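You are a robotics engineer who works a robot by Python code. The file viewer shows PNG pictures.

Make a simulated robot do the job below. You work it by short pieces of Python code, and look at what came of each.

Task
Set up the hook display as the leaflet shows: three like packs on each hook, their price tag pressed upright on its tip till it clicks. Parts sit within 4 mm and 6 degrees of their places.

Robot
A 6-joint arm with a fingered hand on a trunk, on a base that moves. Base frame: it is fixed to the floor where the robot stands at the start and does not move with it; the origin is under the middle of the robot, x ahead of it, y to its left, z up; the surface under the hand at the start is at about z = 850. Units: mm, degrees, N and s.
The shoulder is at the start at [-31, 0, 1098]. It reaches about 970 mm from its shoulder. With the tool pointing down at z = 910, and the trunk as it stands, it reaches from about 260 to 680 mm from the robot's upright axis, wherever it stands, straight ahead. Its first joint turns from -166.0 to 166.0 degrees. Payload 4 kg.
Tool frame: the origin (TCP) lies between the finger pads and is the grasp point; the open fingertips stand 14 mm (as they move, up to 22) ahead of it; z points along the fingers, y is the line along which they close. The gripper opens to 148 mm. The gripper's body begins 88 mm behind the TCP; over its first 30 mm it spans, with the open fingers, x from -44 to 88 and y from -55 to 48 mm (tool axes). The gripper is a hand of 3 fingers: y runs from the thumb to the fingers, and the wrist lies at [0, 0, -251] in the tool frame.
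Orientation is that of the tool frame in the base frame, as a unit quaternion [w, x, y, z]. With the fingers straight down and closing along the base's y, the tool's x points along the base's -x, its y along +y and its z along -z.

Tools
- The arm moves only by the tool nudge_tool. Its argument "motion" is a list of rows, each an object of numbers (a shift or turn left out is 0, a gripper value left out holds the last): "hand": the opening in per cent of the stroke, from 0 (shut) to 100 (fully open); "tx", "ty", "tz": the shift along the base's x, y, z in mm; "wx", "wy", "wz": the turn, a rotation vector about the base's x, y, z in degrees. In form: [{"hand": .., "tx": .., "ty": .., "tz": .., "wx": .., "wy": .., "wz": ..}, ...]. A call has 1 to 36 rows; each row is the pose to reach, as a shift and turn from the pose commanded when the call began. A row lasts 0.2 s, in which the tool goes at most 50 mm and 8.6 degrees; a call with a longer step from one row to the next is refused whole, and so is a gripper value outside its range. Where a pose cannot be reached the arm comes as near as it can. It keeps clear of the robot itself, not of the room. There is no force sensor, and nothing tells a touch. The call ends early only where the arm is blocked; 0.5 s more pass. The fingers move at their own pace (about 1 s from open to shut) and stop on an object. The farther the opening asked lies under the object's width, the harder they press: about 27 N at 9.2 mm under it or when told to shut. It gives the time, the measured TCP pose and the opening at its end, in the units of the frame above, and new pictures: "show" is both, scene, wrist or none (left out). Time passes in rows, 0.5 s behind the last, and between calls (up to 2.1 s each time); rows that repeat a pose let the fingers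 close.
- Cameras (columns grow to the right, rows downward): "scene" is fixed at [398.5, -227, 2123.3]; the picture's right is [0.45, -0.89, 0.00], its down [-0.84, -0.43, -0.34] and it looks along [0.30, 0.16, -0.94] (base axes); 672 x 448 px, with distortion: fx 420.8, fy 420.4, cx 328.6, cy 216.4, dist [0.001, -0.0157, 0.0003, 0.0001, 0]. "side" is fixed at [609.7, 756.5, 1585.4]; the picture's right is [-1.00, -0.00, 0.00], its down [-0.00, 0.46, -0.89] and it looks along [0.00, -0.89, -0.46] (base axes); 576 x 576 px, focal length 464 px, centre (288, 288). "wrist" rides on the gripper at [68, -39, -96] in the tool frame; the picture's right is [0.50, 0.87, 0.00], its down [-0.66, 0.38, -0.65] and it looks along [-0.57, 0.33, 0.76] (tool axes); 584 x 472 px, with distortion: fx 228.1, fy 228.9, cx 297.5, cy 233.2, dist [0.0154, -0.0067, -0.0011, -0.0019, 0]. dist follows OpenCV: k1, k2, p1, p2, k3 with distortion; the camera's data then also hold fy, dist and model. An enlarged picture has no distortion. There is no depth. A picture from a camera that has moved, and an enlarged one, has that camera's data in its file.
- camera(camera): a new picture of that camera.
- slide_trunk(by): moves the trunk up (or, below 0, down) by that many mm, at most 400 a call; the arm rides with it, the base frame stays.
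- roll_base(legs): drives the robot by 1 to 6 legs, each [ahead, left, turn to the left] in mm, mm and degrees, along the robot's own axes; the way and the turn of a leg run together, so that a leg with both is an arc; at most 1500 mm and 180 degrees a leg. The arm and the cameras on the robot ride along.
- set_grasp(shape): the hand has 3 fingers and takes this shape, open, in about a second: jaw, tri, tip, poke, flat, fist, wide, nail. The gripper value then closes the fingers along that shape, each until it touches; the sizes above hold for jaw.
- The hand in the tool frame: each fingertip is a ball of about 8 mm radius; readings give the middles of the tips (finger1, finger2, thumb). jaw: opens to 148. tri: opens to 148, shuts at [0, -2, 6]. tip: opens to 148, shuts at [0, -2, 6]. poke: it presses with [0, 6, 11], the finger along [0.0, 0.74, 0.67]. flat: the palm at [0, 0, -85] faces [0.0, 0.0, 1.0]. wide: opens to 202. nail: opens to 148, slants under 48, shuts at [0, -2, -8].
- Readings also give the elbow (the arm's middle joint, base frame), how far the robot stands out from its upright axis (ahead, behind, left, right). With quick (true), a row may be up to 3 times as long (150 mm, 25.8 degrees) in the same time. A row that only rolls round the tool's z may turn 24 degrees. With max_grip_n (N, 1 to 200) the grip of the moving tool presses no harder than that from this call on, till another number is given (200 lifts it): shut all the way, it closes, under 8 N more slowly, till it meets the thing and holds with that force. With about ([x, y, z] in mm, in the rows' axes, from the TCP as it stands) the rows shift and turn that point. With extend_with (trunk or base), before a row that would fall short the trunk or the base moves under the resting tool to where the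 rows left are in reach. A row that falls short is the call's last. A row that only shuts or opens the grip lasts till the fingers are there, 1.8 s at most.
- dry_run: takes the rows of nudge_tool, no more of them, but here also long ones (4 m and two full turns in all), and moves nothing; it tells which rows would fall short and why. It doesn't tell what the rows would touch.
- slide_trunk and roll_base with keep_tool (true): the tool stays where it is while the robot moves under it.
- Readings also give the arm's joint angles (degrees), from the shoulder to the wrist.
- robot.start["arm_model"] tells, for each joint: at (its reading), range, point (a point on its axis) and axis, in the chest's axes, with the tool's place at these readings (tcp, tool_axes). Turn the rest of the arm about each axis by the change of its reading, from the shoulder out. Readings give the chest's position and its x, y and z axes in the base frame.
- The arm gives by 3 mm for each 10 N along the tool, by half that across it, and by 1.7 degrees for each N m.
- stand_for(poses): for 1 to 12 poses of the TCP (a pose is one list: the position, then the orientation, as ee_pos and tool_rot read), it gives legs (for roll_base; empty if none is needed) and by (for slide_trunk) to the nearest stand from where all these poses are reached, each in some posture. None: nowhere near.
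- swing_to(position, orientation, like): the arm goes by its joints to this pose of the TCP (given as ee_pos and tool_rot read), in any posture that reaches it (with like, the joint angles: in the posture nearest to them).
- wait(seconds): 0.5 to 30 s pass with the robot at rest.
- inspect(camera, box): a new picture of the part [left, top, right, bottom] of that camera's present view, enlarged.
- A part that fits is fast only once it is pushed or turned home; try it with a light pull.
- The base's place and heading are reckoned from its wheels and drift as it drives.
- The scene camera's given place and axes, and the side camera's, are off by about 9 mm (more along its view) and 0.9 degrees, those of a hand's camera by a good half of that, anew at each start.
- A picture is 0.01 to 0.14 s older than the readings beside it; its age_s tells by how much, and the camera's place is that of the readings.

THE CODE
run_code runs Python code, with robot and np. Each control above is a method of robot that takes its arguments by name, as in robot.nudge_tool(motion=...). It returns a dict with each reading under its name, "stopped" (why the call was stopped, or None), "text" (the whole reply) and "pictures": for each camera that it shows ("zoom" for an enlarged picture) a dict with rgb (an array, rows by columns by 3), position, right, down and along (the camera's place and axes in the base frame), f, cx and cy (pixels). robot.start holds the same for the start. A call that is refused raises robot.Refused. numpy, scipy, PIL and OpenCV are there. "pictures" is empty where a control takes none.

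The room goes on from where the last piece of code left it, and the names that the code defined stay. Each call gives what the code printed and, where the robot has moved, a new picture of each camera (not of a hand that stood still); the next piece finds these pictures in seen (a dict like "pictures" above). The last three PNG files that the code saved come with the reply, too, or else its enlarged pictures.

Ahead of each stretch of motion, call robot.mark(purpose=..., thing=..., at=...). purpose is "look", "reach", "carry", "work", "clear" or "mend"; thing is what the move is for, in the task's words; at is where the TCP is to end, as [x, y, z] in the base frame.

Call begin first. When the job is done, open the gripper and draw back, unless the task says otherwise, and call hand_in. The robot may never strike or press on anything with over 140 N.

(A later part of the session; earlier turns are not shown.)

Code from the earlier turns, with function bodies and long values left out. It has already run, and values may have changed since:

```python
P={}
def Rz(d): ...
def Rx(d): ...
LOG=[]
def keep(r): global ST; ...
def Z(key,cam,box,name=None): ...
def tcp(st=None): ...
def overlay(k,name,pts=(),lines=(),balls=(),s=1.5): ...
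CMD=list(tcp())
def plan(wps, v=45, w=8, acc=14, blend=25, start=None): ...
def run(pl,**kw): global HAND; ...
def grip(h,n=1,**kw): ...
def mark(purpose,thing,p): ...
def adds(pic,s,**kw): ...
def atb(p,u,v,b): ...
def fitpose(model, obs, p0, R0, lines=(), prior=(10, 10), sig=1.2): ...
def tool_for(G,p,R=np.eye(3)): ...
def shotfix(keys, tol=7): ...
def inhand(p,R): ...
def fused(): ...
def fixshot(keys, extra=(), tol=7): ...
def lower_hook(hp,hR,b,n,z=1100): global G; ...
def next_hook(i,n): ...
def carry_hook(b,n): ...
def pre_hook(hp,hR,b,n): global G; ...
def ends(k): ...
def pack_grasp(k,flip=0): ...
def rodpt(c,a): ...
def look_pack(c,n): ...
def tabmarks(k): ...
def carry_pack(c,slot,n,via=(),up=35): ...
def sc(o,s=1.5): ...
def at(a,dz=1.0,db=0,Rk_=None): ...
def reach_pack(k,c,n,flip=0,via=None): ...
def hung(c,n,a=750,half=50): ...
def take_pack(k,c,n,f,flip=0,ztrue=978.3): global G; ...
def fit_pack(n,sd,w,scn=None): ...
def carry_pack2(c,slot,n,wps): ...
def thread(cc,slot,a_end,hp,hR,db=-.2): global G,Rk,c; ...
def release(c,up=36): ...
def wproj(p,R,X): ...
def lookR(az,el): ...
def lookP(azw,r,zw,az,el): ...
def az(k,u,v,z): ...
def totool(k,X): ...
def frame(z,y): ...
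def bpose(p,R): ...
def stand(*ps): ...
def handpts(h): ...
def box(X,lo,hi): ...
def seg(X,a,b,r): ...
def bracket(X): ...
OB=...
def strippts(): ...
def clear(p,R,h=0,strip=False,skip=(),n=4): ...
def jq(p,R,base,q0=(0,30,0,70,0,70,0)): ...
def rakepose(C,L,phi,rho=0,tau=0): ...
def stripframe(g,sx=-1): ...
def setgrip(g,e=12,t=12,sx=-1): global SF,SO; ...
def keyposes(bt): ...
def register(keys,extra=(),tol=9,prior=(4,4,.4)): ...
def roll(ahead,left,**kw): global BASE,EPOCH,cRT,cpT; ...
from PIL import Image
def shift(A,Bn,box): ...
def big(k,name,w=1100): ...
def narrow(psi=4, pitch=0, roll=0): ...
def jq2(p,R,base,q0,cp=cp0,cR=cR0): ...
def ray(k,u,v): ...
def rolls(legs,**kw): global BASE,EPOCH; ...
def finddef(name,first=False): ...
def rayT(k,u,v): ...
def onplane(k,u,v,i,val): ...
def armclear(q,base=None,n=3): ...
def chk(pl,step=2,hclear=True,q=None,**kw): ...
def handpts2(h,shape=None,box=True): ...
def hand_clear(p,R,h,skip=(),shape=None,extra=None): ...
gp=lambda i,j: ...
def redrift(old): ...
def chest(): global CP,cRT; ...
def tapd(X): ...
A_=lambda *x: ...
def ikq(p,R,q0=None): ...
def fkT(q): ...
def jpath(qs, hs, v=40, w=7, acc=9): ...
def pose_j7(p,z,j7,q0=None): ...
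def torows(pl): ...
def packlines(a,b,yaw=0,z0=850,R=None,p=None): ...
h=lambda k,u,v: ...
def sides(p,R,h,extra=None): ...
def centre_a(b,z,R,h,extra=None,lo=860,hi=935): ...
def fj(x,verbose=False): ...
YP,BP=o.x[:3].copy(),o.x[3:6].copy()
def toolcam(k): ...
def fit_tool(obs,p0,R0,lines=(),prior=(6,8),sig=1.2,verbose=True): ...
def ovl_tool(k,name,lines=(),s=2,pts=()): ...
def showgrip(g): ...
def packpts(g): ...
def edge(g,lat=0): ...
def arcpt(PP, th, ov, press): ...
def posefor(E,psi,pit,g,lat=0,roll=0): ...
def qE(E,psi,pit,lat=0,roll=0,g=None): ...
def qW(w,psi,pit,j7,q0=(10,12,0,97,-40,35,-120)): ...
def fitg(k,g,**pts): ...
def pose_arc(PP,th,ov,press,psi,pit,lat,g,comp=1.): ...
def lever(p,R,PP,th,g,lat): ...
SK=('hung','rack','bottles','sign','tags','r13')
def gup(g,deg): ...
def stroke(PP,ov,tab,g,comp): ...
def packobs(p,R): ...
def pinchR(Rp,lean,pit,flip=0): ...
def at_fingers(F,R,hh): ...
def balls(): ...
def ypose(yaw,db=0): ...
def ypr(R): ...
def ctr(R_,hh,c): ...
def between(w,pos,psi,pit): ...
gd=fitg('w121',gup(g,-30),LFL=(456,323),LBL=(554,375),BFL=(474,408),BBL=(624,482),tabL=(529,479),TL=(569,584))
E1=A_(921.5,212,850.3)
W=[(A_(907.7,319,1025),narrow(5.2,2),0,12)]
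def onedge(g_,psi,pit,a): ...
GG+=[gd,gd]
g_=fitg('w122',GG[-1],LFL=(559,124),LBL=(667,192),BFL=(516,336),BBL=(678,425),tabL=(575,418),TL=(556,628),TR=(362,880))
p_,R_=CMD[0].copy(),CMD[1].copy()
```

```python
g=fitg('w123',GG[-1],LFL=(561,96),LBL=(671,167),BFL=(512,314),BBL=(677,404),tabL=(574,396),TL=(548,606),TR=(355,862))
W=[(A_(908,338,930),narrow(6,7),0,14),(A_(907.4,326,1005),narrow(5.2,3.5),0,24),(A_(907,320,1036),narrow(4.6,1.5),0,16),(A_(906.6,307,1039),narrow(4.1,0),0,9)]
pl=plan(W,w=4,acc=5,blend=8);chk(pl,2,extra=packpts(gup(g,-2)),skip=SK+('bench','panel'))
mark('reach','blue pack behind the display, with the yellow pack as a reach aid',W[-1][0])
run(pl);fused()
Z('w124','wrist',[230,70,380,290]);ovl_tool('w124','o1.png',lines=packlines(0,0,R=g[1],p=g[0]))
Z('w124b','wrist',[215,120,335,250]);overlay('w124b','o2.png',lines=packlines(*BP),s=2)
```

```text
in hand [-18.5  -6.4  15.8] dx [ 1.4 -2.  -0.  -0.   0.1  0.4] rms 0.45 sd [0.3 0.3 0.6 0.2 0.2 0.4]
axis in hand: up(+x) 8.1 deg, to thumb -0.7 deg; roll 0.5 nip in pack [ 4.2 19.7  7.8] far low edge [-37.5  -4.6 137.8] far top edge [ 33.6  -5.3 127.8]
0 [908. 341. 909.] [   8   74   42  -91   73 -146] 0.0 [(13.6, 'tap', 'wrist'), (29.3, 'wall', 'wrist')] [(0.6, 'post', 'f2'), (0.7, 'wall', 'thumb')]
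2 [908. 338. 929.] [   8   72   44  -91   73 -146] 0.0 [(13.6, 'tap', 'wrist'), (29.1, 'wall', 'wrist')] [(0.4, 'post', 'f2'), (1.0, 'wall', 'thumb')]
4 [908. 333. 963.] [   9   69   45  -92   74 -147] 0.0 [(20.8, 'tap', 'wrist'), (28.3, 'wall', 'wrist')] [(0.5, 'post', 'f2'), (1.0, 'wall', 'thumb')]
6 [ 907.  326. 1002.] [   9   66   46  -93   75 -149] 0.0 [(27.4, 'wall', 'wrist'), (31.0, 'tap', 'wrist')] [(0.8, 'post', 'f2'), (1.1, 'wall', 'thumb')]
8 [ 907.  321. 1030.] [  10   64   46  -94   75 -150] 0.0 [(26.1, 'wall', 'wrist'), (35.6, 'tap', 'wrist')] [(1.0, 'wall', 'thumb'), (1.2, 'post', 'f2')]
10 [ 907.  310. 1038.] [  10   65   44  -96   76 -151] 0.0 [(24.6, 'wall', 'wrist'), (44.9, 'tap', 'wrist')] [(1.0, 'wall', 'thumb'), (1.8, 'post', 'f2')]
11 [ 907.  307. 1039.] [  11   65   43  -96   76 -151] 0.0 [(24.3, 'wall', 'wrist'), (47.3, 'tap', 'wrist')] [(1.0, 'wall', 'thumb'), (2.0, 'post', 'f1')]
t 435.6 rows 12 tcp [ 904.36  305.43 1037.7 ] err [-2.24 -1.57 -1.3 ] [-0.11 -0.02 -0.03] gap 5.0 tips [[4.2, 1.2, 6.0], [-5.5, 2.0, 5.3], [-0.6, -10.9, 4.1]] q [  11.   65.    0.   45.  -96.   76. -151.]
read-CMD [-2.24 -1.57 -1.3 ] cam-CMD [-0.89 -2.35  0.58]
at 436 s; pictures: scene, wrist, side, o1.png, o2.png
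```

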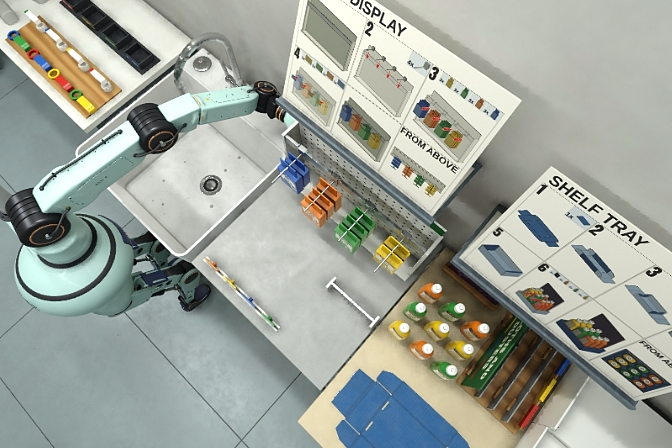

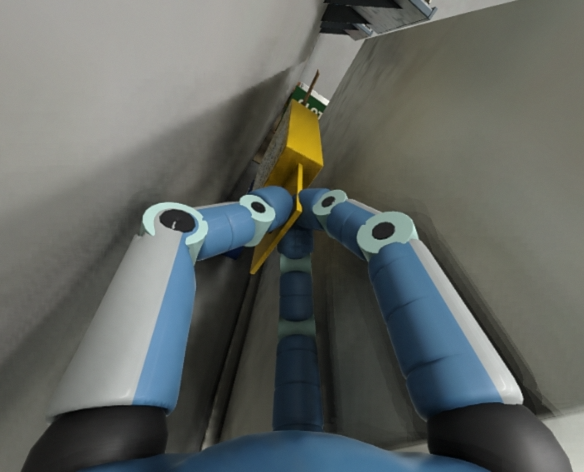

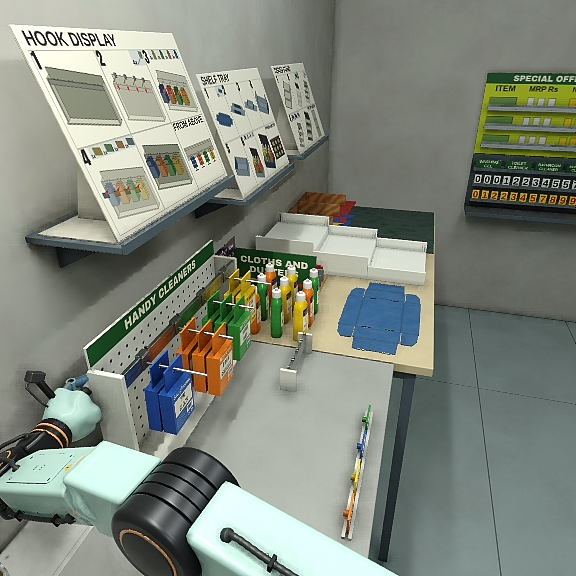

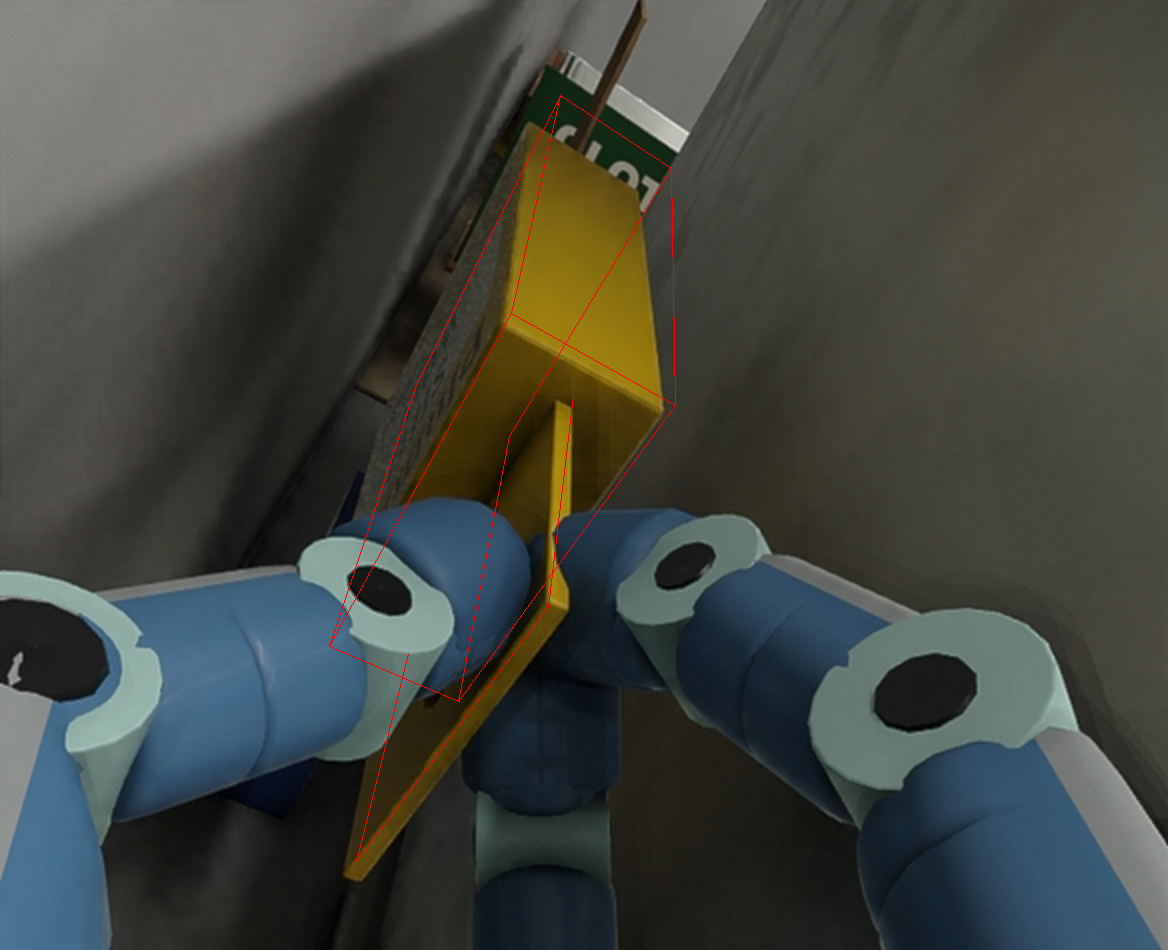

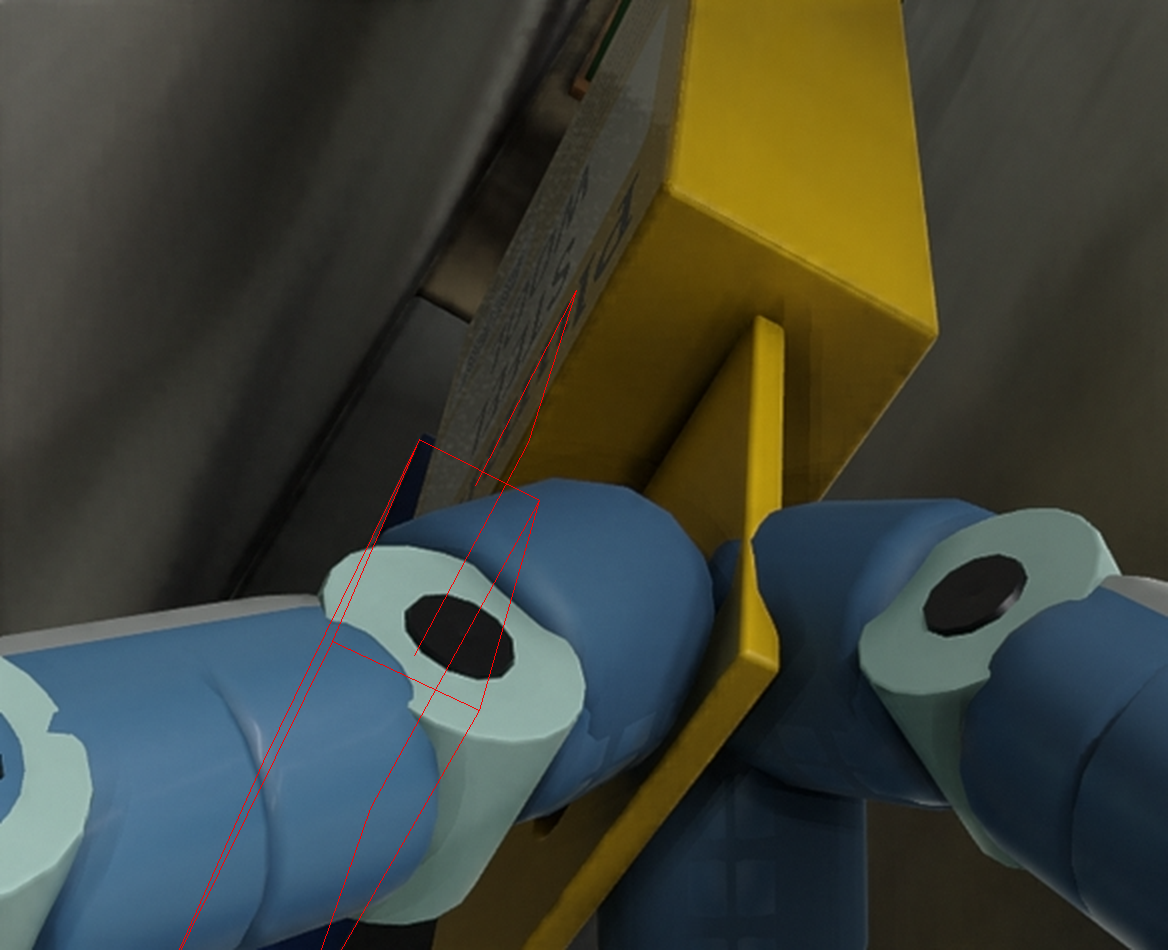

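```python
g=fitg('w124',gup(g,-3),LFL=(528,123),LBL=(638,193),BFL=(504,322),BBL=(664,410),tabL=(564,404),TL=(559,604),TR=(354,879))
p_,R_=CMD[0]+A_(-1.5,-2,-.4),CMD[1]
for lat in (-12.9,0,12.9): print(lat,p_+R_@edge(g,lat))
print(ypr(R_@g[1]))
# blue pack seen in w122/w123 from low
for k in ('w122','w123'): overlay(k,k+'.png',lines=packlines(*BP),s=2)
for i in range(140,150): print(i,LOG[i]['clock'],np.round(tcp(LOG[i])[0],1))
```

```text
in hand [-18.8  -6.4  14.2] dx [ 0.2  0.  -0.6  1.8 -0.5  0.6] rms 0.3 sd [0.3 0.2 0.6 0.2 0.2 0.4]
axis in hand: up(+x) 4.5 deg, to thumb 1.0 deg; roll -0.1 nip in pack [ 3.7 19.5  7.6] far low edge [-45.3  -8.6 134.8] far top edge [ 26.3  -8.4 129.2]
-12.9 [936.18 172.29 993.31]
0 [923.34 171.13 993.29]
12.9 [910.49 169.98 993.27]
(np.float64(5.128337260449451), np.float64(-4.504947573165067), np.float64(-0.07532526134057518))
140 346.5 [ 879.3  427.3 1064.9]
141 348.7 [ 908.2  376.9 1029.8]
142 350.3 [ 908.8  349.9 1029. ]
143 352.1 [ 906.7  319.7 1024.1]
144 353.3 [ 904.5  301.3 1020.6]
145 354.2 [ 904.1  301.8 1020.1]
146 354.7 [ 904.8  299.8 1020. ]
147 355.0 [ 905.   299.4 1020.1]
148 358.5 [ 879.1  428.2 1065.6]
149 365.8 [ 753.   337.4 1130. ]
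at 436 s; pictures: w122.png, w123.png
```

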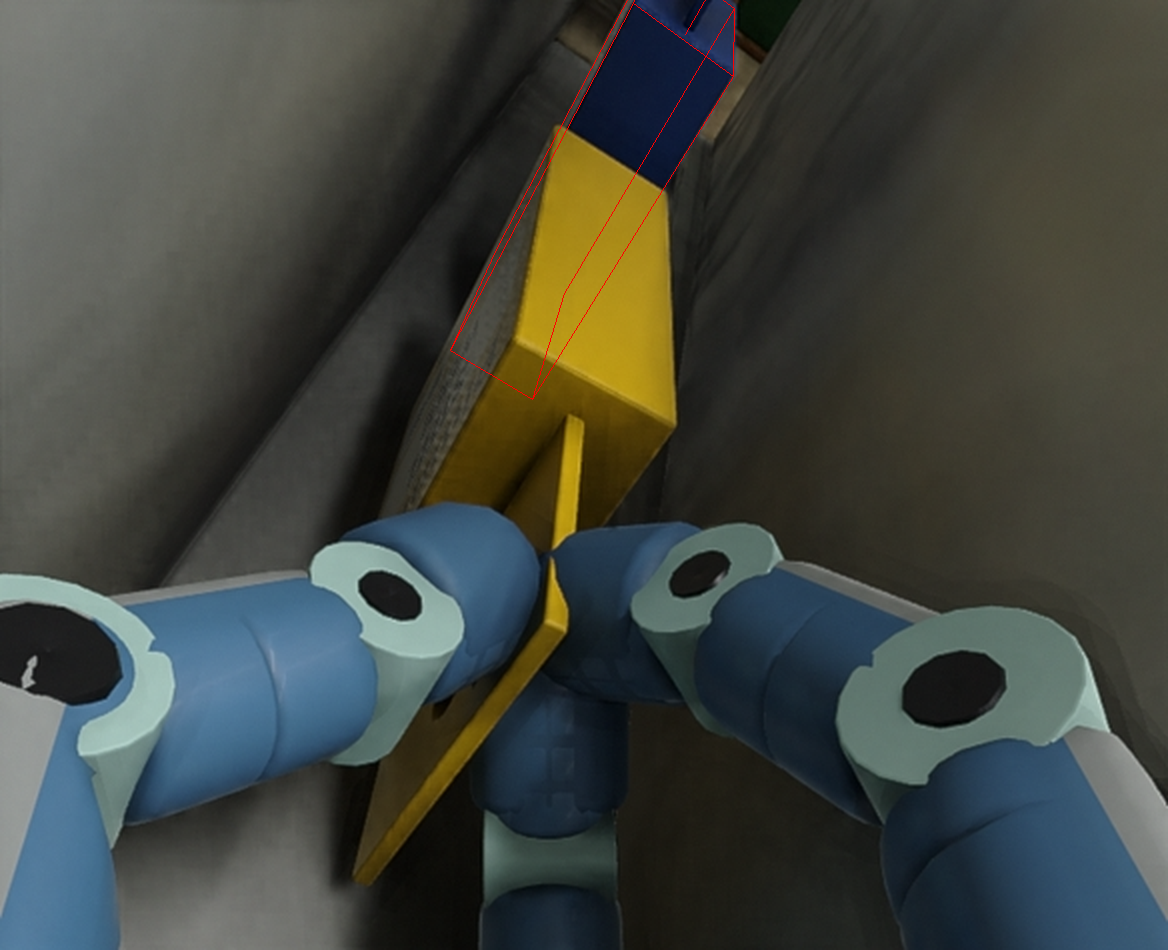

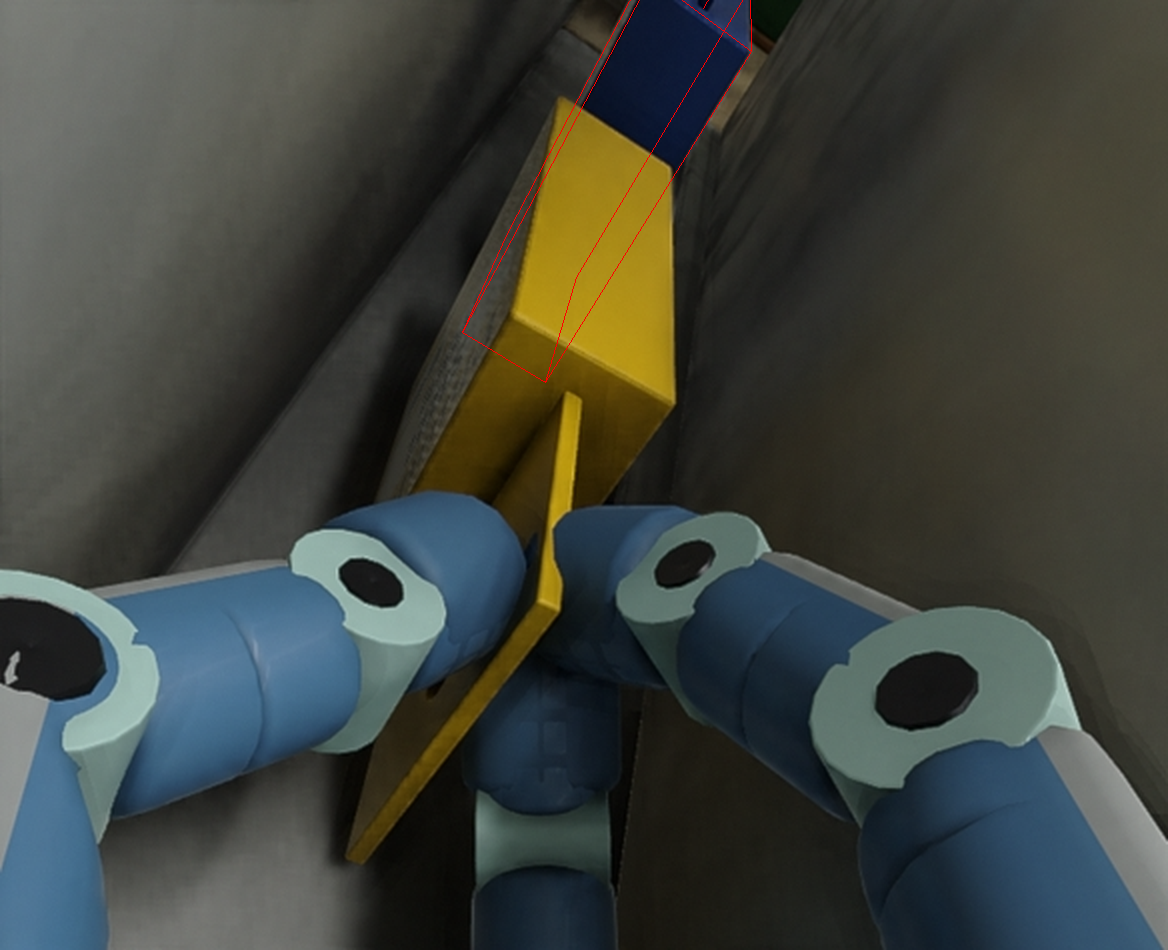

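```python
OB.pop('blu',None)
qn=np.array(ST['joint angles'],float)
for th,rho in ((0,0),(0,12),(6,12.5),(14,12),(24,11),(34,10),(42,8)):
    print('theta',th,'rho',rho);res=[]
    for psi in (1.5,2.5,4,6,9):
        best=[]
        for pit in (0,3,5.5,8,11,14,17,20,24,28,32):
            g_=gup(g,rho);p_,R_=pose_arc(BP,th,6.5,0,psi,pit,0,g_,.15)
            a,c=centre_a(p_[1],p_[2],R_,0,lo=898,hi=914) if False else (905.2+(psi-2)*.65,None)
            lat=p_[0]-a;p_[0]=a
            q,e=ikq(p_,R_,qn)
            if e>.5 or q[6]<-168: continue
            ac=armclear(q,n=1)[0];hc=hand_clear(p_,R_,0,skip=SK)[0]
            if hc[0]<-1.2 or ac[0]<6: continue
            best.append((pit,round(p_[1]),round(lat,1),round(ac[0]),ac[1][:3],hc[0]))
        print('  ',psi,best)
```

```text
theta 0 rho 0
   1.5 [(0, 299, np.float64(5.6), 16, 'wal', 0.6)]
   2.5 [(0, 299, np.float64(2.6), 19, 'wal', -0.1)]
   4 []
   6 []
   9 []
theta 0 rho 12
   1.5 [(0, 306, np.float64(5.4), 15, 'wal', 0.6), (3, 305, np.float64(5.4), 16, 'wal', 0.6), (5.5, 304, np.float64(5.5), 16, 'wal', 0.6)]
   2.5 [(0, 306, np.float64(2.3), 18, 'wal', 0.6), (3, 304, np.float64(2.4), 19, 'wal', 0.5), (5.5, 303, np.float64(2.4), 20, 'wal', -0.2)]
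   4 [(0, 305, np.float64(-2.4), 23, 'wal', 0.6), (3, 304, np.float64(-2.3), 24, 'wal', 0.5)]
   6 [(0, 304, np.float64(-8.5), 30, 'wal', 0.6)]
   9 []
theta 6 rho 12.5
   1.5 [(0, 320, np.float64(5.4), 15, 'wal', 0.6), (3, 319, np.float64(5.4), 16, 'wal', 0.6), (5.5, 318, np.float64(5.5), 16, 'wal', 0.5), (8, 316, np.float64(5.5), 17, 'wal', 0.5), (11, 314, np.float64(5.6), 18, 'wal', 0.5), (14, 312, np.float64(5.6), 19, 'wal', 0.4)]
   2.5 [(0, 320, np.float64(2.3), 18, 'wal', 0.6), (3, 319, np.float64(2.4), 19, 'wal', 0.5), (5.5, 318, np.float64(2.4), 19, 'wal', 0.4), (8, 316, np.float64(2.5), 20, 'wal', 0.4), (11, 314, np.float64(2.6), 21, 'wal', 0.3), (14, 312, np.float64(2.7), 22, 'wal', -0.2)]
   4 [(0, 319, np.float64(-2.3), 23, 'wal', 0.6), (3, 318, np.float64(-2.3), 24, 'wal', 0.4), (5.5, 317, np.float64(-2.2), 24, 'wal', 0.3), (8, 316, np.float64(-2.1), 25, 'wal', 0.2), (11, 314, np.float64(-1.9), 26, 'wal', 0.1)]
   6 [(0, 319, np.float64(-8.5), 30, 'wal', 0.5), (3, 318, np.float64(-8.4), 30, 'wal', 0.3), (5.5, 316, np.float64(-8.3), 31, 'wal', 0.2), (8, 315, np.float64(-8.2), 31, 'wal', 0.0), (11, 313, np.float64(-7.9), 32, 'wal', -0.2)]
   9 [(0, 317, np.float64(-17.8), 40, 'wal', -0.8), (3, 316, np.float64(-17.6), 40, 'wal', -1.0), (5.5, 315, np.float64(-17.4), 41, 'wal', -1.2)]
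theta 14 rho 12
   1.5 [(0, 339, np.float64(5.4), 9, 'tap', 0.6), (3, 337, np.float64(5.5), 12, 'tap', 0.6), (5.5, 336, np.float64(5.5), 15, 'tap', 0.5), (8, 335, np.float64(5.5), 16, 'wal', 0.5), (11, 333, np.float64(5.6), 17, 'wal', 0.4), (14, 330, np.float64(5.7), 18, 'wal', 0.4), (17, 327, np.float64(5.7), 20, 'wal', 0.4), (20, 324, np.float64(5.8), 21, 'wal', 0.3)]
   2.5 [(0, 338, np.float64(2.3), 10, 'tap', 0.6), (3, 337, np.float64(2.4), 15, 'tap', 0.5), (5.5, 336, np.float64(2.4), 17, 'tap', 0.4), (8, 335, np.float64(2.5), 19, 'wal', 0.3), (11, 332, np.float64(2.6), 20, 'wal', 0.3), (14, 330, np.float64(2.7), 21, 'wal', 0.2), (17, 327, np.float64(2.8), 22, 'wal', 0.1), (20, 324, np.float64(3.0), 24, 'wal', 0.1)]
   4 [(0, 338, np.float64(-2.3), 12, 'tap', 0.5), (3, 337, np.float64(-2.2), 20, 'tap', 0.4), (5.5, 336, np.float64(-2.1), 21, 'tap', 0.3), (8, 334, np.float64(-2.0), 24, 'wal', 0.2), (11, 332, np.float64(-1.9), 25, 'wal', 0.0), (14, 330, np.float64(-1.7), 26, 'wal', -0.1), (17, 327, np.float64(-1.5), 27, 'wal', -0.2), (20, 323, np.float64(-1.3), 28, 'wal', -0.2)]
   6 [(0, 337, np.float64(-8.5), 17, 'tap', 0.4), (3, 336, np.float64(-8.4), 26, 'tap', 0.2), (5.5, 335, np.float64(-8.2), 27, 'tap', 0.1), (8, 333, np.float64(-8.1), 31, 'wal', -0.1), (11, 331, np.float64(-7.9), 32, 'wal', -0.2), (14, 329, np.float64(-7.6), 32, 'wal', -0.4), (17, 326, np.float64(-7.3), 33, 'wal', -0.5), (20, 323, np.float64(-7.0), 34, 'wal', -0.7)]
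   9 [(0, 336, np.float64(-17.7), 26, 'tap', -0.1), (3, 335, np.float64(-17.5), 32, 'tap', -0.4), (5.5, 333, np.float64(-17.3), 39, 'tap', -0.6), (8, 332, np.float64(-17.1), 41, 'wal', -0.8), (11, 330, np.float64(-16.7), 42, 'wal', -1.0), (14, 327, np.float64(-16.4), 42, 'wal', -1.2)]
theta 24 rho 11
   1.5 [(8, 357, np.float64(5.6), 11, 'tap', 0.8), (11, 355, np.float64(5.6), 16, 'wal', 0.7), (14, 352, np.float64(5.7), 17, 'wal', 0.6), (17, 349, np.float64(5.8), 19, 'wal', 0.4), (20, 346, np.float64(5.9), 20, 'wal', 0.3)]
   2.5 [(8, 357, np.float64(2.6), 12, 'tap', 0.9), (11, 354, np.float64(2.7), 20, 'wal', 0.9), (14, 352, np.float64(2.8), 20, 'wal', 0.9), (17, 349, np.float64(2.9), 22, 'wal', 0.9), (20, 346, np.float64(3.0), 23, 'wal', 0.6)]
   4 [(8, 356, np.float64(-2.0), 15, 'tap', 1.0), (11, 354, np.float64(-1.8), 24, 'wal', 1.0), (14, 351, np.float64(-1.6), 25, 'wal', 1.0), (17, 348, np.float64(-1.4), 26, 'wal', 0.9), (20, 345, np.float64(-1.2), 27, 'wal', 0.9)]
   6 [(3, 358, np.float64(-8.3), 9, 'tap', 1.3), (5.5, 357, np.float64(-8.1), 12, 'tap', 1.3), (8, 356, np.float64(-7.9), 20, 'tap', 1.2), (11, 353, np.float64(-7.7), 31, 'wal', 1.2), (14, 351, np.float64(-7.4), 32, 'wal', 1.2), (17, 348, np.float64(-7.1), 32, 'wal', 1.1), (20, 344, np.float64(-6.8), 34, 'wal', 1.0), (24, 339, np.float64(-6.2), 35, 'wal', -0.3)]
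   9 [(0, 358, np.float64(-17.5), 12, 'tap', 1.7), (3, 357, np.float64(-17.3), 16, 'tap', 1.7), (5.5, 356, np.float64(-17.1), 25, 'tap', 1.7), (8, 354, np.float64(-16.9), 30, 'tap', 1.6), (11, 352, np.float64(-16.5), 40, 'tap', 1.6), (14, 349, np.float64(-16.1), 42, 'wal', 1.5), (17, 346, np.float64(-15.6), 42, 'wal', 0.7), (20, 343, np.float64(-15.1), 43, 'wal', -0.5)]
theta 34 rho 10
   1.5 [(11, 375, np.float64(5.7), 16, 'wal', 0.6), (14, 373, np.float64(5.7), 17, 'wal', 0.5), (17, 369, np.float64(5.8), 18, 'wal', 0.4), (20, 366, np.float64(5.9), 19, 'wal', 0.2), (24, 361, np.float64(6.0), 21, 'wal', -0.0)]
   2.5 [(11, 375, np.float64(2.7), 18, 'tap', 0.9), (14, 372, np.float64(2.8), 20, 'wal', 0.9), (17, 369, np.float64(3.0), 21, 'wal', 0.8), (20, 366, np.float64(3.1), 22, 'wal', 0.5), (24, 361, np.float64(3.4), 24, 'wal', 0.2)]
   4 [(11, 375, np.float64(-1.7), 19, 'tap', 1.0), (14, 372, np.float64(-1.5), 24, 'tap', 1.0), (17, 369, np.float64(-1.3), 25, 'wal', 0.9), (20, 365, np.float64(-1.0), 26, 'wal', 0.9), (24, 360, np.float64(-0.7), 28, 'wal', 0.4)]
   6 [(8, 376, np.float64(-7.8), 8, 'tap', 1.2), (11, 374, np.float64(-7.5), 22, 'tap', 1.2), (14, 371, np.float64(-7.3), 26, 'tap', 1.2), (17, 368, np.float64(-6.9), 31, 'tap', 1.1), (20, 365, np.float64(-6.6), 33, 'wal', 1.0), (24, 360, np.float64(-6.0), 34, 'wal', 0.8)]
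   9 [(5.5, 377, np.float64(-16.9), 15, 'tap', 1.7), (8, 375, np.float64(-16.7), 19, 'tap', 1.6), (11, 373, np.float64(-16.3), 25, 'tap', 1.6), (14, 370, np.float64(-15.8), 29, 'tap', 1.5), (17, 367, np.float64(-15.4), 35, 'tap', 1.4), (20, 363, np.float64(-14.8), 42, 'tap', 1.3), (24, 358, np.float64(-14.0), 43, 'wal', 1.2)]
theta 42 rho 8
   1.5 [(11, 389, np.float64(5.7), 7, 'tap', 0.6), (14, 386, np.float64(5.8), 12, 'tap', 0.5), (17, 383, np.float64(5.9), 17, 'wal', 0.3), (20, 379, np.float64(6.0), 18, 'wal', 0.2), (24, 374, np.float64(6.2), 20, 'wal', -0.1)]
   2.5 [(11, 389, np.float64(2.8), 8, 'tap', 0.9), (14, 386, np.float64(3.0), 12, 'tap', 0.9), (17, 383, np.float64(3.1), 18, 'tap', 0.7), (20, 379, np.float64(3.3), 21, 'wal', 0.4), (24, 374, np.float64(3.5), 23, 'wal', 0.1)]
   4 [(11, 389, np.float64(-1.5), 9, 'tap', 1.0), (14, 386, np.float64(-1.3), 14, 'tap', 1.0), (17, 382, np.float64(-1.0), 20, 'tap', 1.0), (20, 379, np.float64(-0.8), 26, 'tap', 0.8), (24, 373, np.float64(-0.4), 27, 'wal', 0.3)]
   6 [(11, 388, np.float64(-7.3), 11, 'tap', 1.2), (14, 385, np.float64(-6.9), 16, 'tap', 1.2), (17, 382, np.float64(-6.6), 21, 'tap', 1.1), (20, 378, np.float64(-6.2), 28, 'tap', 1.0), (24, 373, np.float64(-5.6), 33, 'wal', 0.6)]
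   9 [(5.5, 391, np.float64(-16.6), 8, 'tap', 1.7), (8, 389, np.float64(-16.3), 10, 'tap', 1.6), (11, 387, np.float64(-15.8), 14, 'tap', 1.6), (14, 384, np.float64(-15.4), 18, 'tap', 1.5), (17, 380, np.float64(-14.8), 24, 'tap', 1.4), (20, 377, np.float64(-14.3), 32, 'tap', 1.4), (24, 372, np.float64(-13.4), 42, 'tap', 1.2)]
at 436 s; pictures: none, as the robot has not moved
```

```python
OFF=A_(0,1.2,0.2)
def bp(th,press,psi,pit,rho,a,ov=6.5):
    p_,R_=pose_arc(BP,th,ov,press,psi,pit,-4.8,gup(g,rho),.1);p_[0]=a;return p_+OFF,R_,0.,rho
rowsB=[bp(0,-7.5,3.0,0,0,905.4,4.5),bp(0,-4,2.2,0,0,904.8,6.3),bp(0,-1,2,0,0,904.6),bp(0,0,2,.9,2,904.5),bp(0,0,2,2.3,5,904.5),bp(0,0,2,3.9,8.5,904.5),bp(0,0,2,5.3,11.5,904.5),
 bp(.7,0,2,6.9,12.5,904.5),bp(2,0,2,8.8,12.8,904.5),bp(4,0,2,11,13,904.5),bp(7,0,2,13,13,904.5),bp(11,0,2,14.5,12.8,904.5),bp(16,0,2,15.5,12.5,904.5),bp(21.5,0,2,16,12,904.4),bp(27,0,2,16.5,11.5,903.6),bp(32.5,0,2,17.5,11,901.8),bp(38,0,2,19,10,899.6),bp(42.5,0,2.2,20.5,8,897.8),
 bp(46,0,2.6,22,3,896.5),bp(48,-10,3.5,23.5,0,895.5),bp(49.5,-24,4.6,25,0,894.5),bp(50,-30,5,25.5,0,894)]
q=None
for r in rowsB:
    q=chk([r[:3]],1,q=q,extra=packpts(gup(g,r[3])),skip=SK);print('      edge',np.round(r[0]-OFF+r[1]@edge(gup(g,r[3]),0),1),'tau',round(-ypr(r[1]@gup(g,r[3])[1])[1],1),'step',np.round(r[0],1))
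```

```text
0 [ 905.  302. 1037.] [  11   67   41  -95   76 -153] 0.0 [(21.2, 'wall', 'wrist'), (49.9, 'tap', 'wrist')] [(0.2, 'panel', 'f1'), (0.2, 'panel', 'f2')]
      edge [921.1 166.4 991.3] tau 4.5 step [ 905.4  301.7 1036.8]
0 [ 905.  300. 1033.] [  11   68   38  -94   77 -154] 0.0 [(18.6, 'wall', 'wrist'), (49.8, 'tap', 'wrist')] [(0.1, 'panel', 'f1'), (0.1, 'panel', 'f2')]
      edge [918.6 164.6 987.8] tau 4.5 step [ 904.8  300.2 1033.3]
0 [ 905.  300. 1030.] [  11   69   38  -94   77 -154] 0.0 [(18.0, 'wall', 'wrist'), (49.2, 'tap', 'wrist')] [(0.0, 'panel', 'f1'), (0.0, 'panel', 'f2')]
      edge [917.9 164.4 984.8] tau 4.5 step [ 904.6  300.1 1030.3]
0 [ 904.  301. 1027.] [  11   69   38  -94   77 -154] 0.0 [(18.2, 'wall', 'wrist'), (48.0, 'tap', 'wrist')] [(-0.1, 'panel', 'f2'), (-0.0, 'panel', 'f1')]
      edge [917.8 164.4 983.8] tau 5.6 step [ 904.5  300.9 1026.9]
0 [ 904.  302. 1023.] [  11   68   38  -92   76 -155] 0.0 [(18.3, 'wall', 'wrist'), (46.6, 'tap', 'wrist')] [(-0.1, 'panel', 'f2'), (-0.0, 'panel', 'f1')]
      edge [917.9 164.4 983.8] tau 7.2 step [ 904.5  302.1 1023.4]
0 [ 904.  303. 1019.] [  11   68   38  -91   76 -155] 0.0 [(18.4, 'wall', 'wrist'), (45.3, 'tap', 'wrist')] [(-0.2, 'panel', 'f2'), (0.0, 'panel', 'f1')]
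      edge [917.9 164.4 983.8] tau 9.1 step [ 904.5  303.3 1019.1]
0 [ 904.  304. 1016.] [  11   68   39  -89   75 -155] 0.0 [(18.6, 'wall', 'wrist'), (44.7, 'tap', 'wrist')] [(-0.2, 'panel', 'f2'), (0.1, 'panel', 'f1')]
      edge [918.  164.4 983.8] tau 10.7 step [ 904.5  304.2 1015.5]
0 [ 904.  305. 1017.] [  11   67   39  -88   74 -156] 0.0 [(18.9, 'wall', 'wrist'), (46.2, 'tap', 'wrist')] [(-0.2, 'panel', 'f2'), (0.1, 'panel', 'f1')]
      edge [917.9 166.1 983.9] tau 10.1 step [ 904.5  305.5 1017.2]
0 [ 904.  308. 1021.] [  11   65   40  -86   74 -158] 0.0 [(19.3, 'wall', 'wrist'), (50.6, 'tap', 'wrist')] [(-0.3, 'panel', 'f2'), (0.2, 'panel', 'f1')]
      edge [917.9 169.1 984.2] tau 8.5 step [ 904.5  307.5 1021.3]
0 [ 904.  311. 1026.] [  11   64   40  -83   73 -159] 0.0 [(19.9, 'wall', 'wrist'), (58.3, 'tap', 'wrist')] [(-0.3, 'panel', 'f2'), (0.2, 'panel', 'f1')]
      edge [917.9 173.8 984.3] tau 6.5 step [ 904.5  310.9 1026.3]
0 [ 904.  316. 1031.] [  10   63   41  -81   73 -160] 0.0 [(20.4, 'wall', 'wrist'), (61.4, 'tap', 'fore')] [(-0.3, 'panel', 'f2'), (0.3, 'panel', 'f1')]
      edge [917.8 180.8 984.3] tau 4.5 step [ 904.5  316.3 1031. ]
0 [ 904.  324. 1034.] [  10   61   42  -79   73 -161] 0.0 [(20.7, 'wall', 'wrist'), (57.2, 'tap', 'fore')] [(-0.4, 'panel', 'f2'), (0.1, 'post', 'f2')]
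      edge [917.8 190.2 983.7] tau 2.8 step [ 904.5  324.3 1034.4]
0 [ 904.  335. 1036.] [   9   60   43  -78   73 -161] 0.0 [(20.6, 'wall', 'wrist'), (50.6, 'tap', 'fore')] [(-0.4, 'panel', 'f2'), (-0.4, 'post', 'f2')]
      edge [917.7 201.8 982.1] tau 1.5 step [ 904.5  334.7 1035.7]
0 [ 904.  346. 1035.] [   8   60   44  -78   74 -161] 0.0 [(20.5, 'wall', 'wrist'), (42.8, 'tap', 'fore')] [(0.3, 'panel', 'f1'), (0.8, 'post', 'f1')]
      edge [917.6 214.3 979.1] tau 0.5 step [ 904.4  346.3 1035. ]
0 [ 904.  358. 1033.] [   7   59   45  -77   74 -160] 0.0 [(20.9, 'wall', 'wrist'), (35.5, 'tap', 'fore')] [(-0.5, 'post', 'f1'), (-0.4, 'panel', 'f1')]
      edge [916.7 226.5 974.9] tau -0.5 step [ 903.6  357.5 1033. ]
0 [ 902.  368. 1031.] [   7   58   47  -76   74 -160] 0.0 [(22.4, 'wall', 'wrist'), (29.9, 'tap', 'fore')] [(0.8, 'post', 'f1'), (1.7, 'panel', 'f1')]
      edge [914.9 238.3 969.6] tau -2.0 step [ 901.8  367.7 1031. ]
0 [ 900.  376. 1030.] [   6   57   48  -75   74 -160] 0.0 [(24.4, 'wall', 'wrist'), (26.3, 'tap', 'fore')] [(2.5, 'post', 'f1'), (3.3, 'panel', 'f1')]
      edge [912.5 249.5 963.1] tau -4.5 step [ 899.6  376.1 1030.1]
0 [ 898.  380. 1031.] [   6   56   49  -73   74 -160] 0.0 [(25.0, 'tap', 'fore'), (27.1, 'wall', 'wrist')] [(2.5, 'post', 'f1'), (3.5, 'panel', 'f1')]
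      edge [911.  258.1 957.1] tau -8.0 step [ 897.8  380.5 1031.4]
0 [ 896.  378. 1039.] [   6   54   50  -72   73 -161] 0.0 [(30.0, 'tap', 'fore'), (30.5, 'wall', 'wrist')] [(-0.5, 'post', 'f1'), (0.4, 'panel', 'f1')]
      edge [910.1 264.5 951.9] tau -14.5 step [ 896.5  377.8 1039.1]
0 [ 896.  381. 1051.] [   6   52   52  -70   72 -163] 0.0 [(31.4, 'tap', 'fore'), (35.4, 'wall', 'wrist')] [(-0.2, 'post', 'f1'), (1.0, 'panel', 'f1')]
      edge [910.3 275.3 955.5] tau -19.0 step [ 895.5  381.4 1051.1]
0 [ 894.  392. 1060.] [   6   50   54  -69   71 -164] 0.0 [(28.1, 'tap', 'fore'), (40.8, 'wall', 'wrist')] [(4.2, 'post', 'f1'), (5.5, 'panel', 'f1')]
      edge [911.  288.6 962. ] tau -20.5 step [ 894.5  391.8 1060.3]
0 [ 894.  396. 1064.] [   6   49   55  -69   71 -164] 0.0 [(26.0, 'tap', 'fore'), (42.8, 'wall', 'wrist')] [(6.8, 'post', 'f1'), (8.3, 'panel', 'f1')]
      edge [911.1 294.1 964.9] tau -21.0 step [ 894.   396.4 1064.1]
at 436 s; pictures: none, as the robot has not moved
```

```python
rowsB[18]=bp(46,0,2.4,22,3,897.5);rowsB[19]=bp(48,-10,3.2,23.5,0,896.5)
plB=[r[:3] for r in rowsB]
mark('work','tip the blue pack toward the mouth of the gap',plB[-1][0])
run(plB+[plB[-1]])
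Z('w125','wrist',[230,70,380,290]);ovl_tool('w125','o1.png',lines=packlines(0,0,R=g[1],p=g[0]))
Z('w125b','wrist',[170,100,400,340]);overlay('w125b','o2.png',lines=packlines(*BP),s=2)
```

```text
t 440.4 rows 23 tcp [ 892.99  395.84 1062.6 ] err [-1.01 -0.54 -1.47] [-0.13 -0.12 -0.27] gap 5.0 tips [[4.2, 1.2, 6.0], [-5.5, 2.0, 5.3], [-0.6, -10.9, 4.1]] q [   6.   49.    0.   55.  -69.   71. -164.]
at 440 s; pictures: scene, wrist, side, o1.png, o2.png
```

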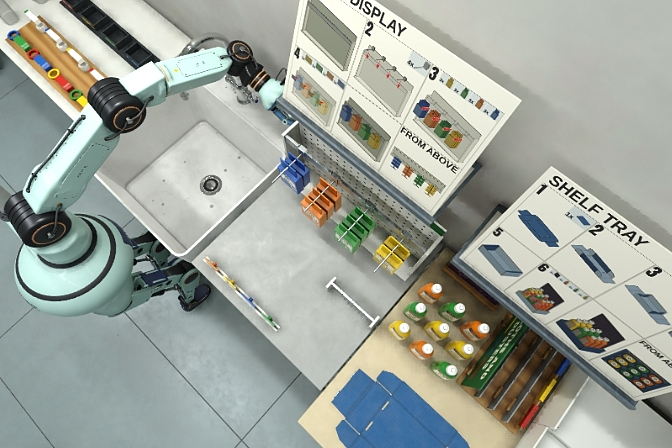

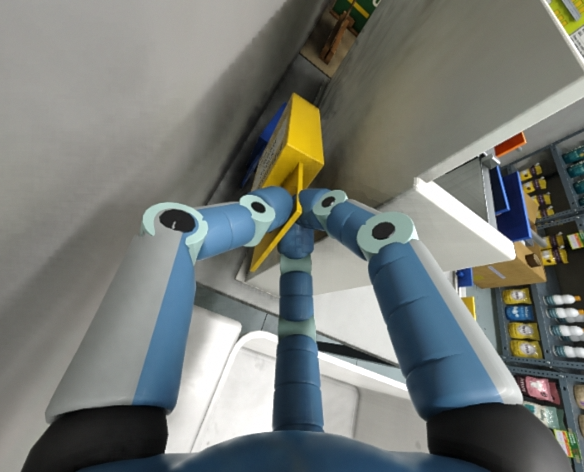

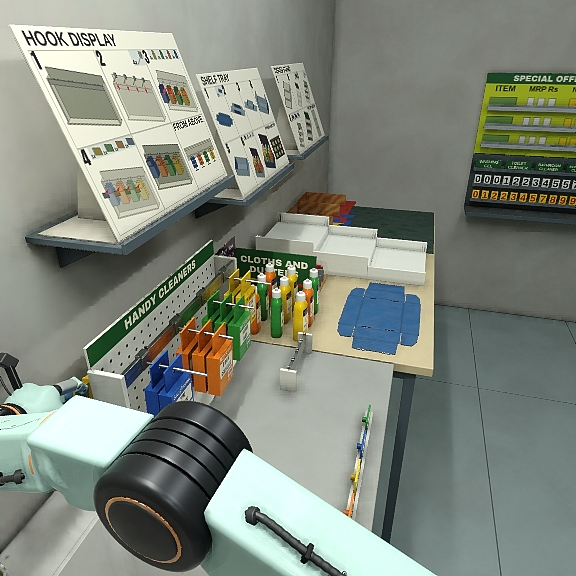

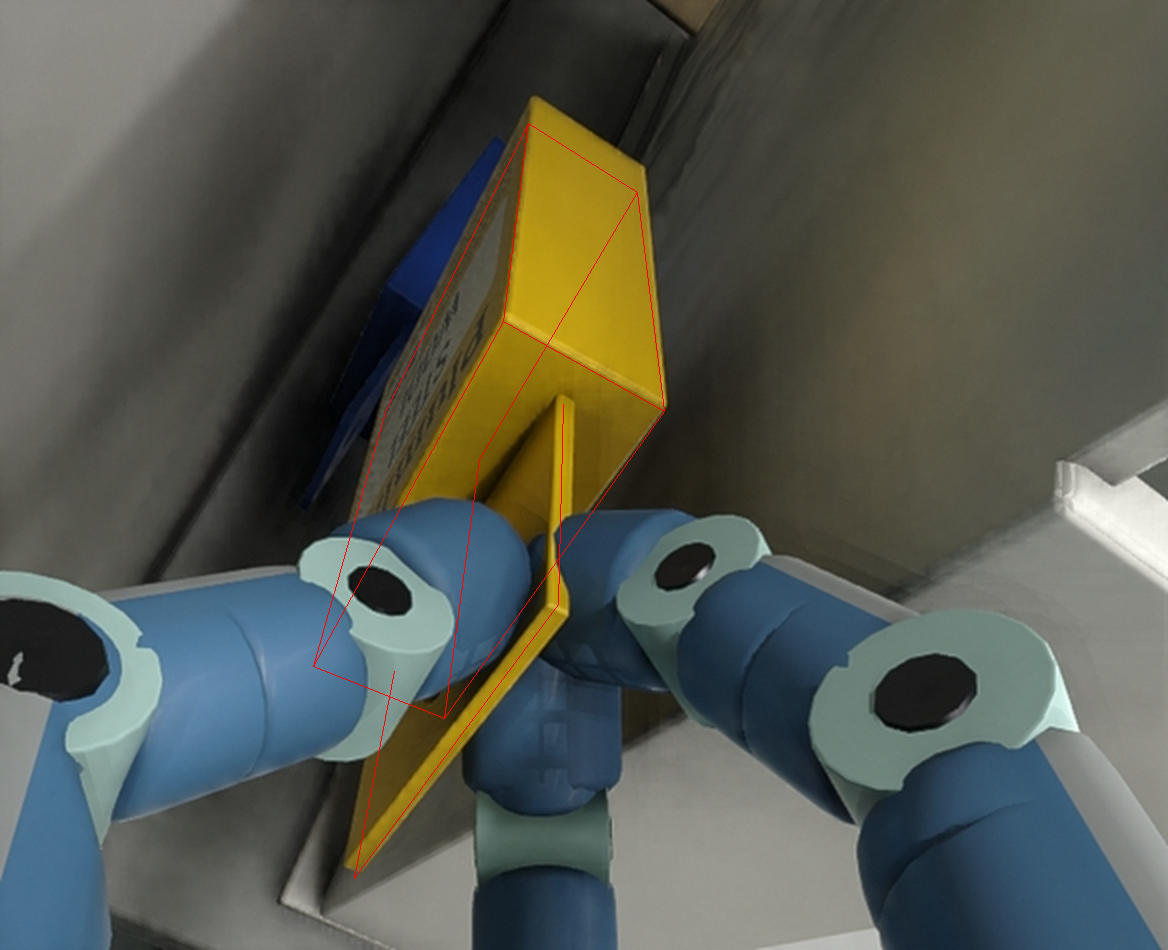

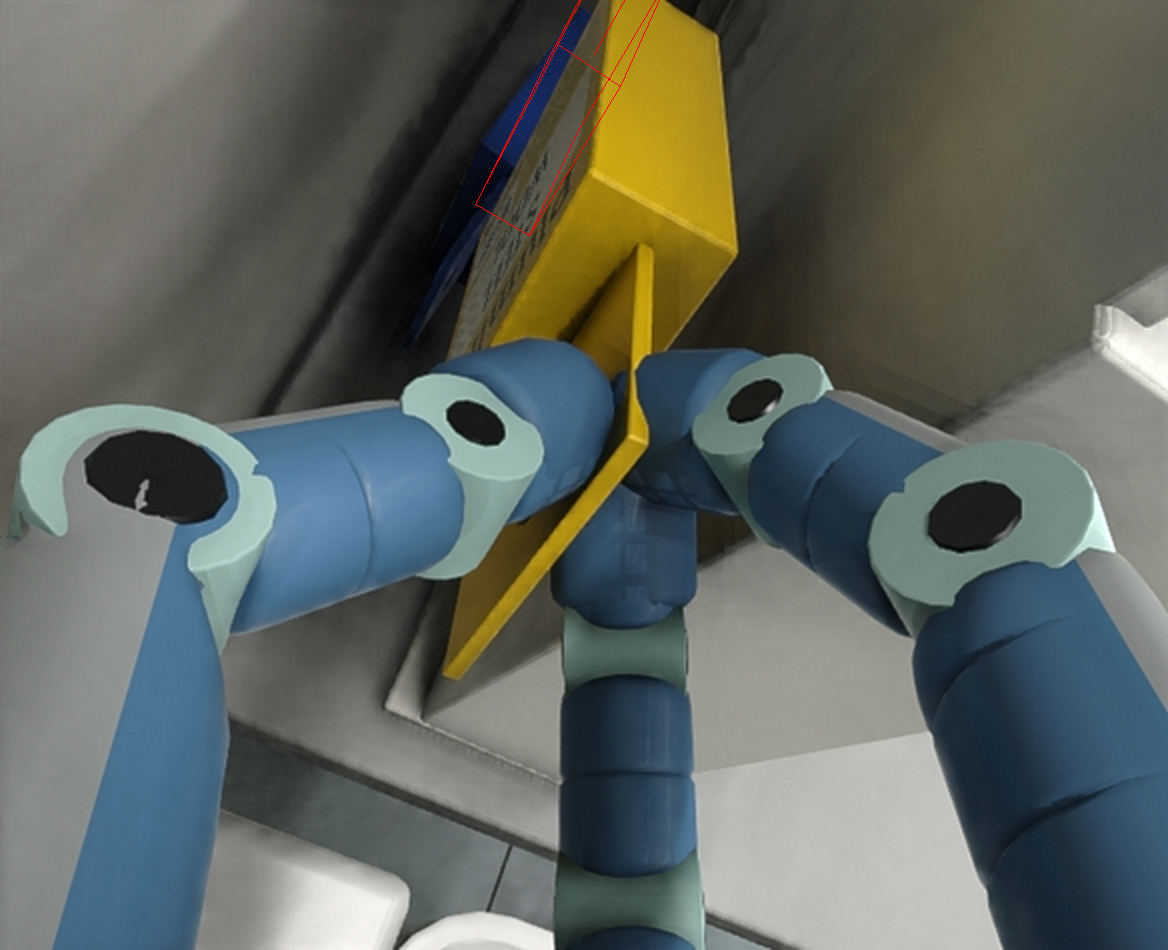

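```python
bp0=A_(925,295.4,886);bR0=Rz(-1)@Rx(-90)
Z('w125c','wrist',[225,90,305,200]);overlay('w125c','o1.png',lines=packlines(0,0,R=bR0,p=bp0),s=2)
im=Image.fromarray(P['w125c']['rgb']);im=im.resize((im.width*2,im.height*2),Image.LANCZOS)
a=np.asarray(im).astype(float)/255;Image.fromarray((np.clip(a**.5*1.15,0,1)*255).astype('uint8')).save('o2.png')
```

```text
at 440 s; pictures: o1.png, o2.png
```

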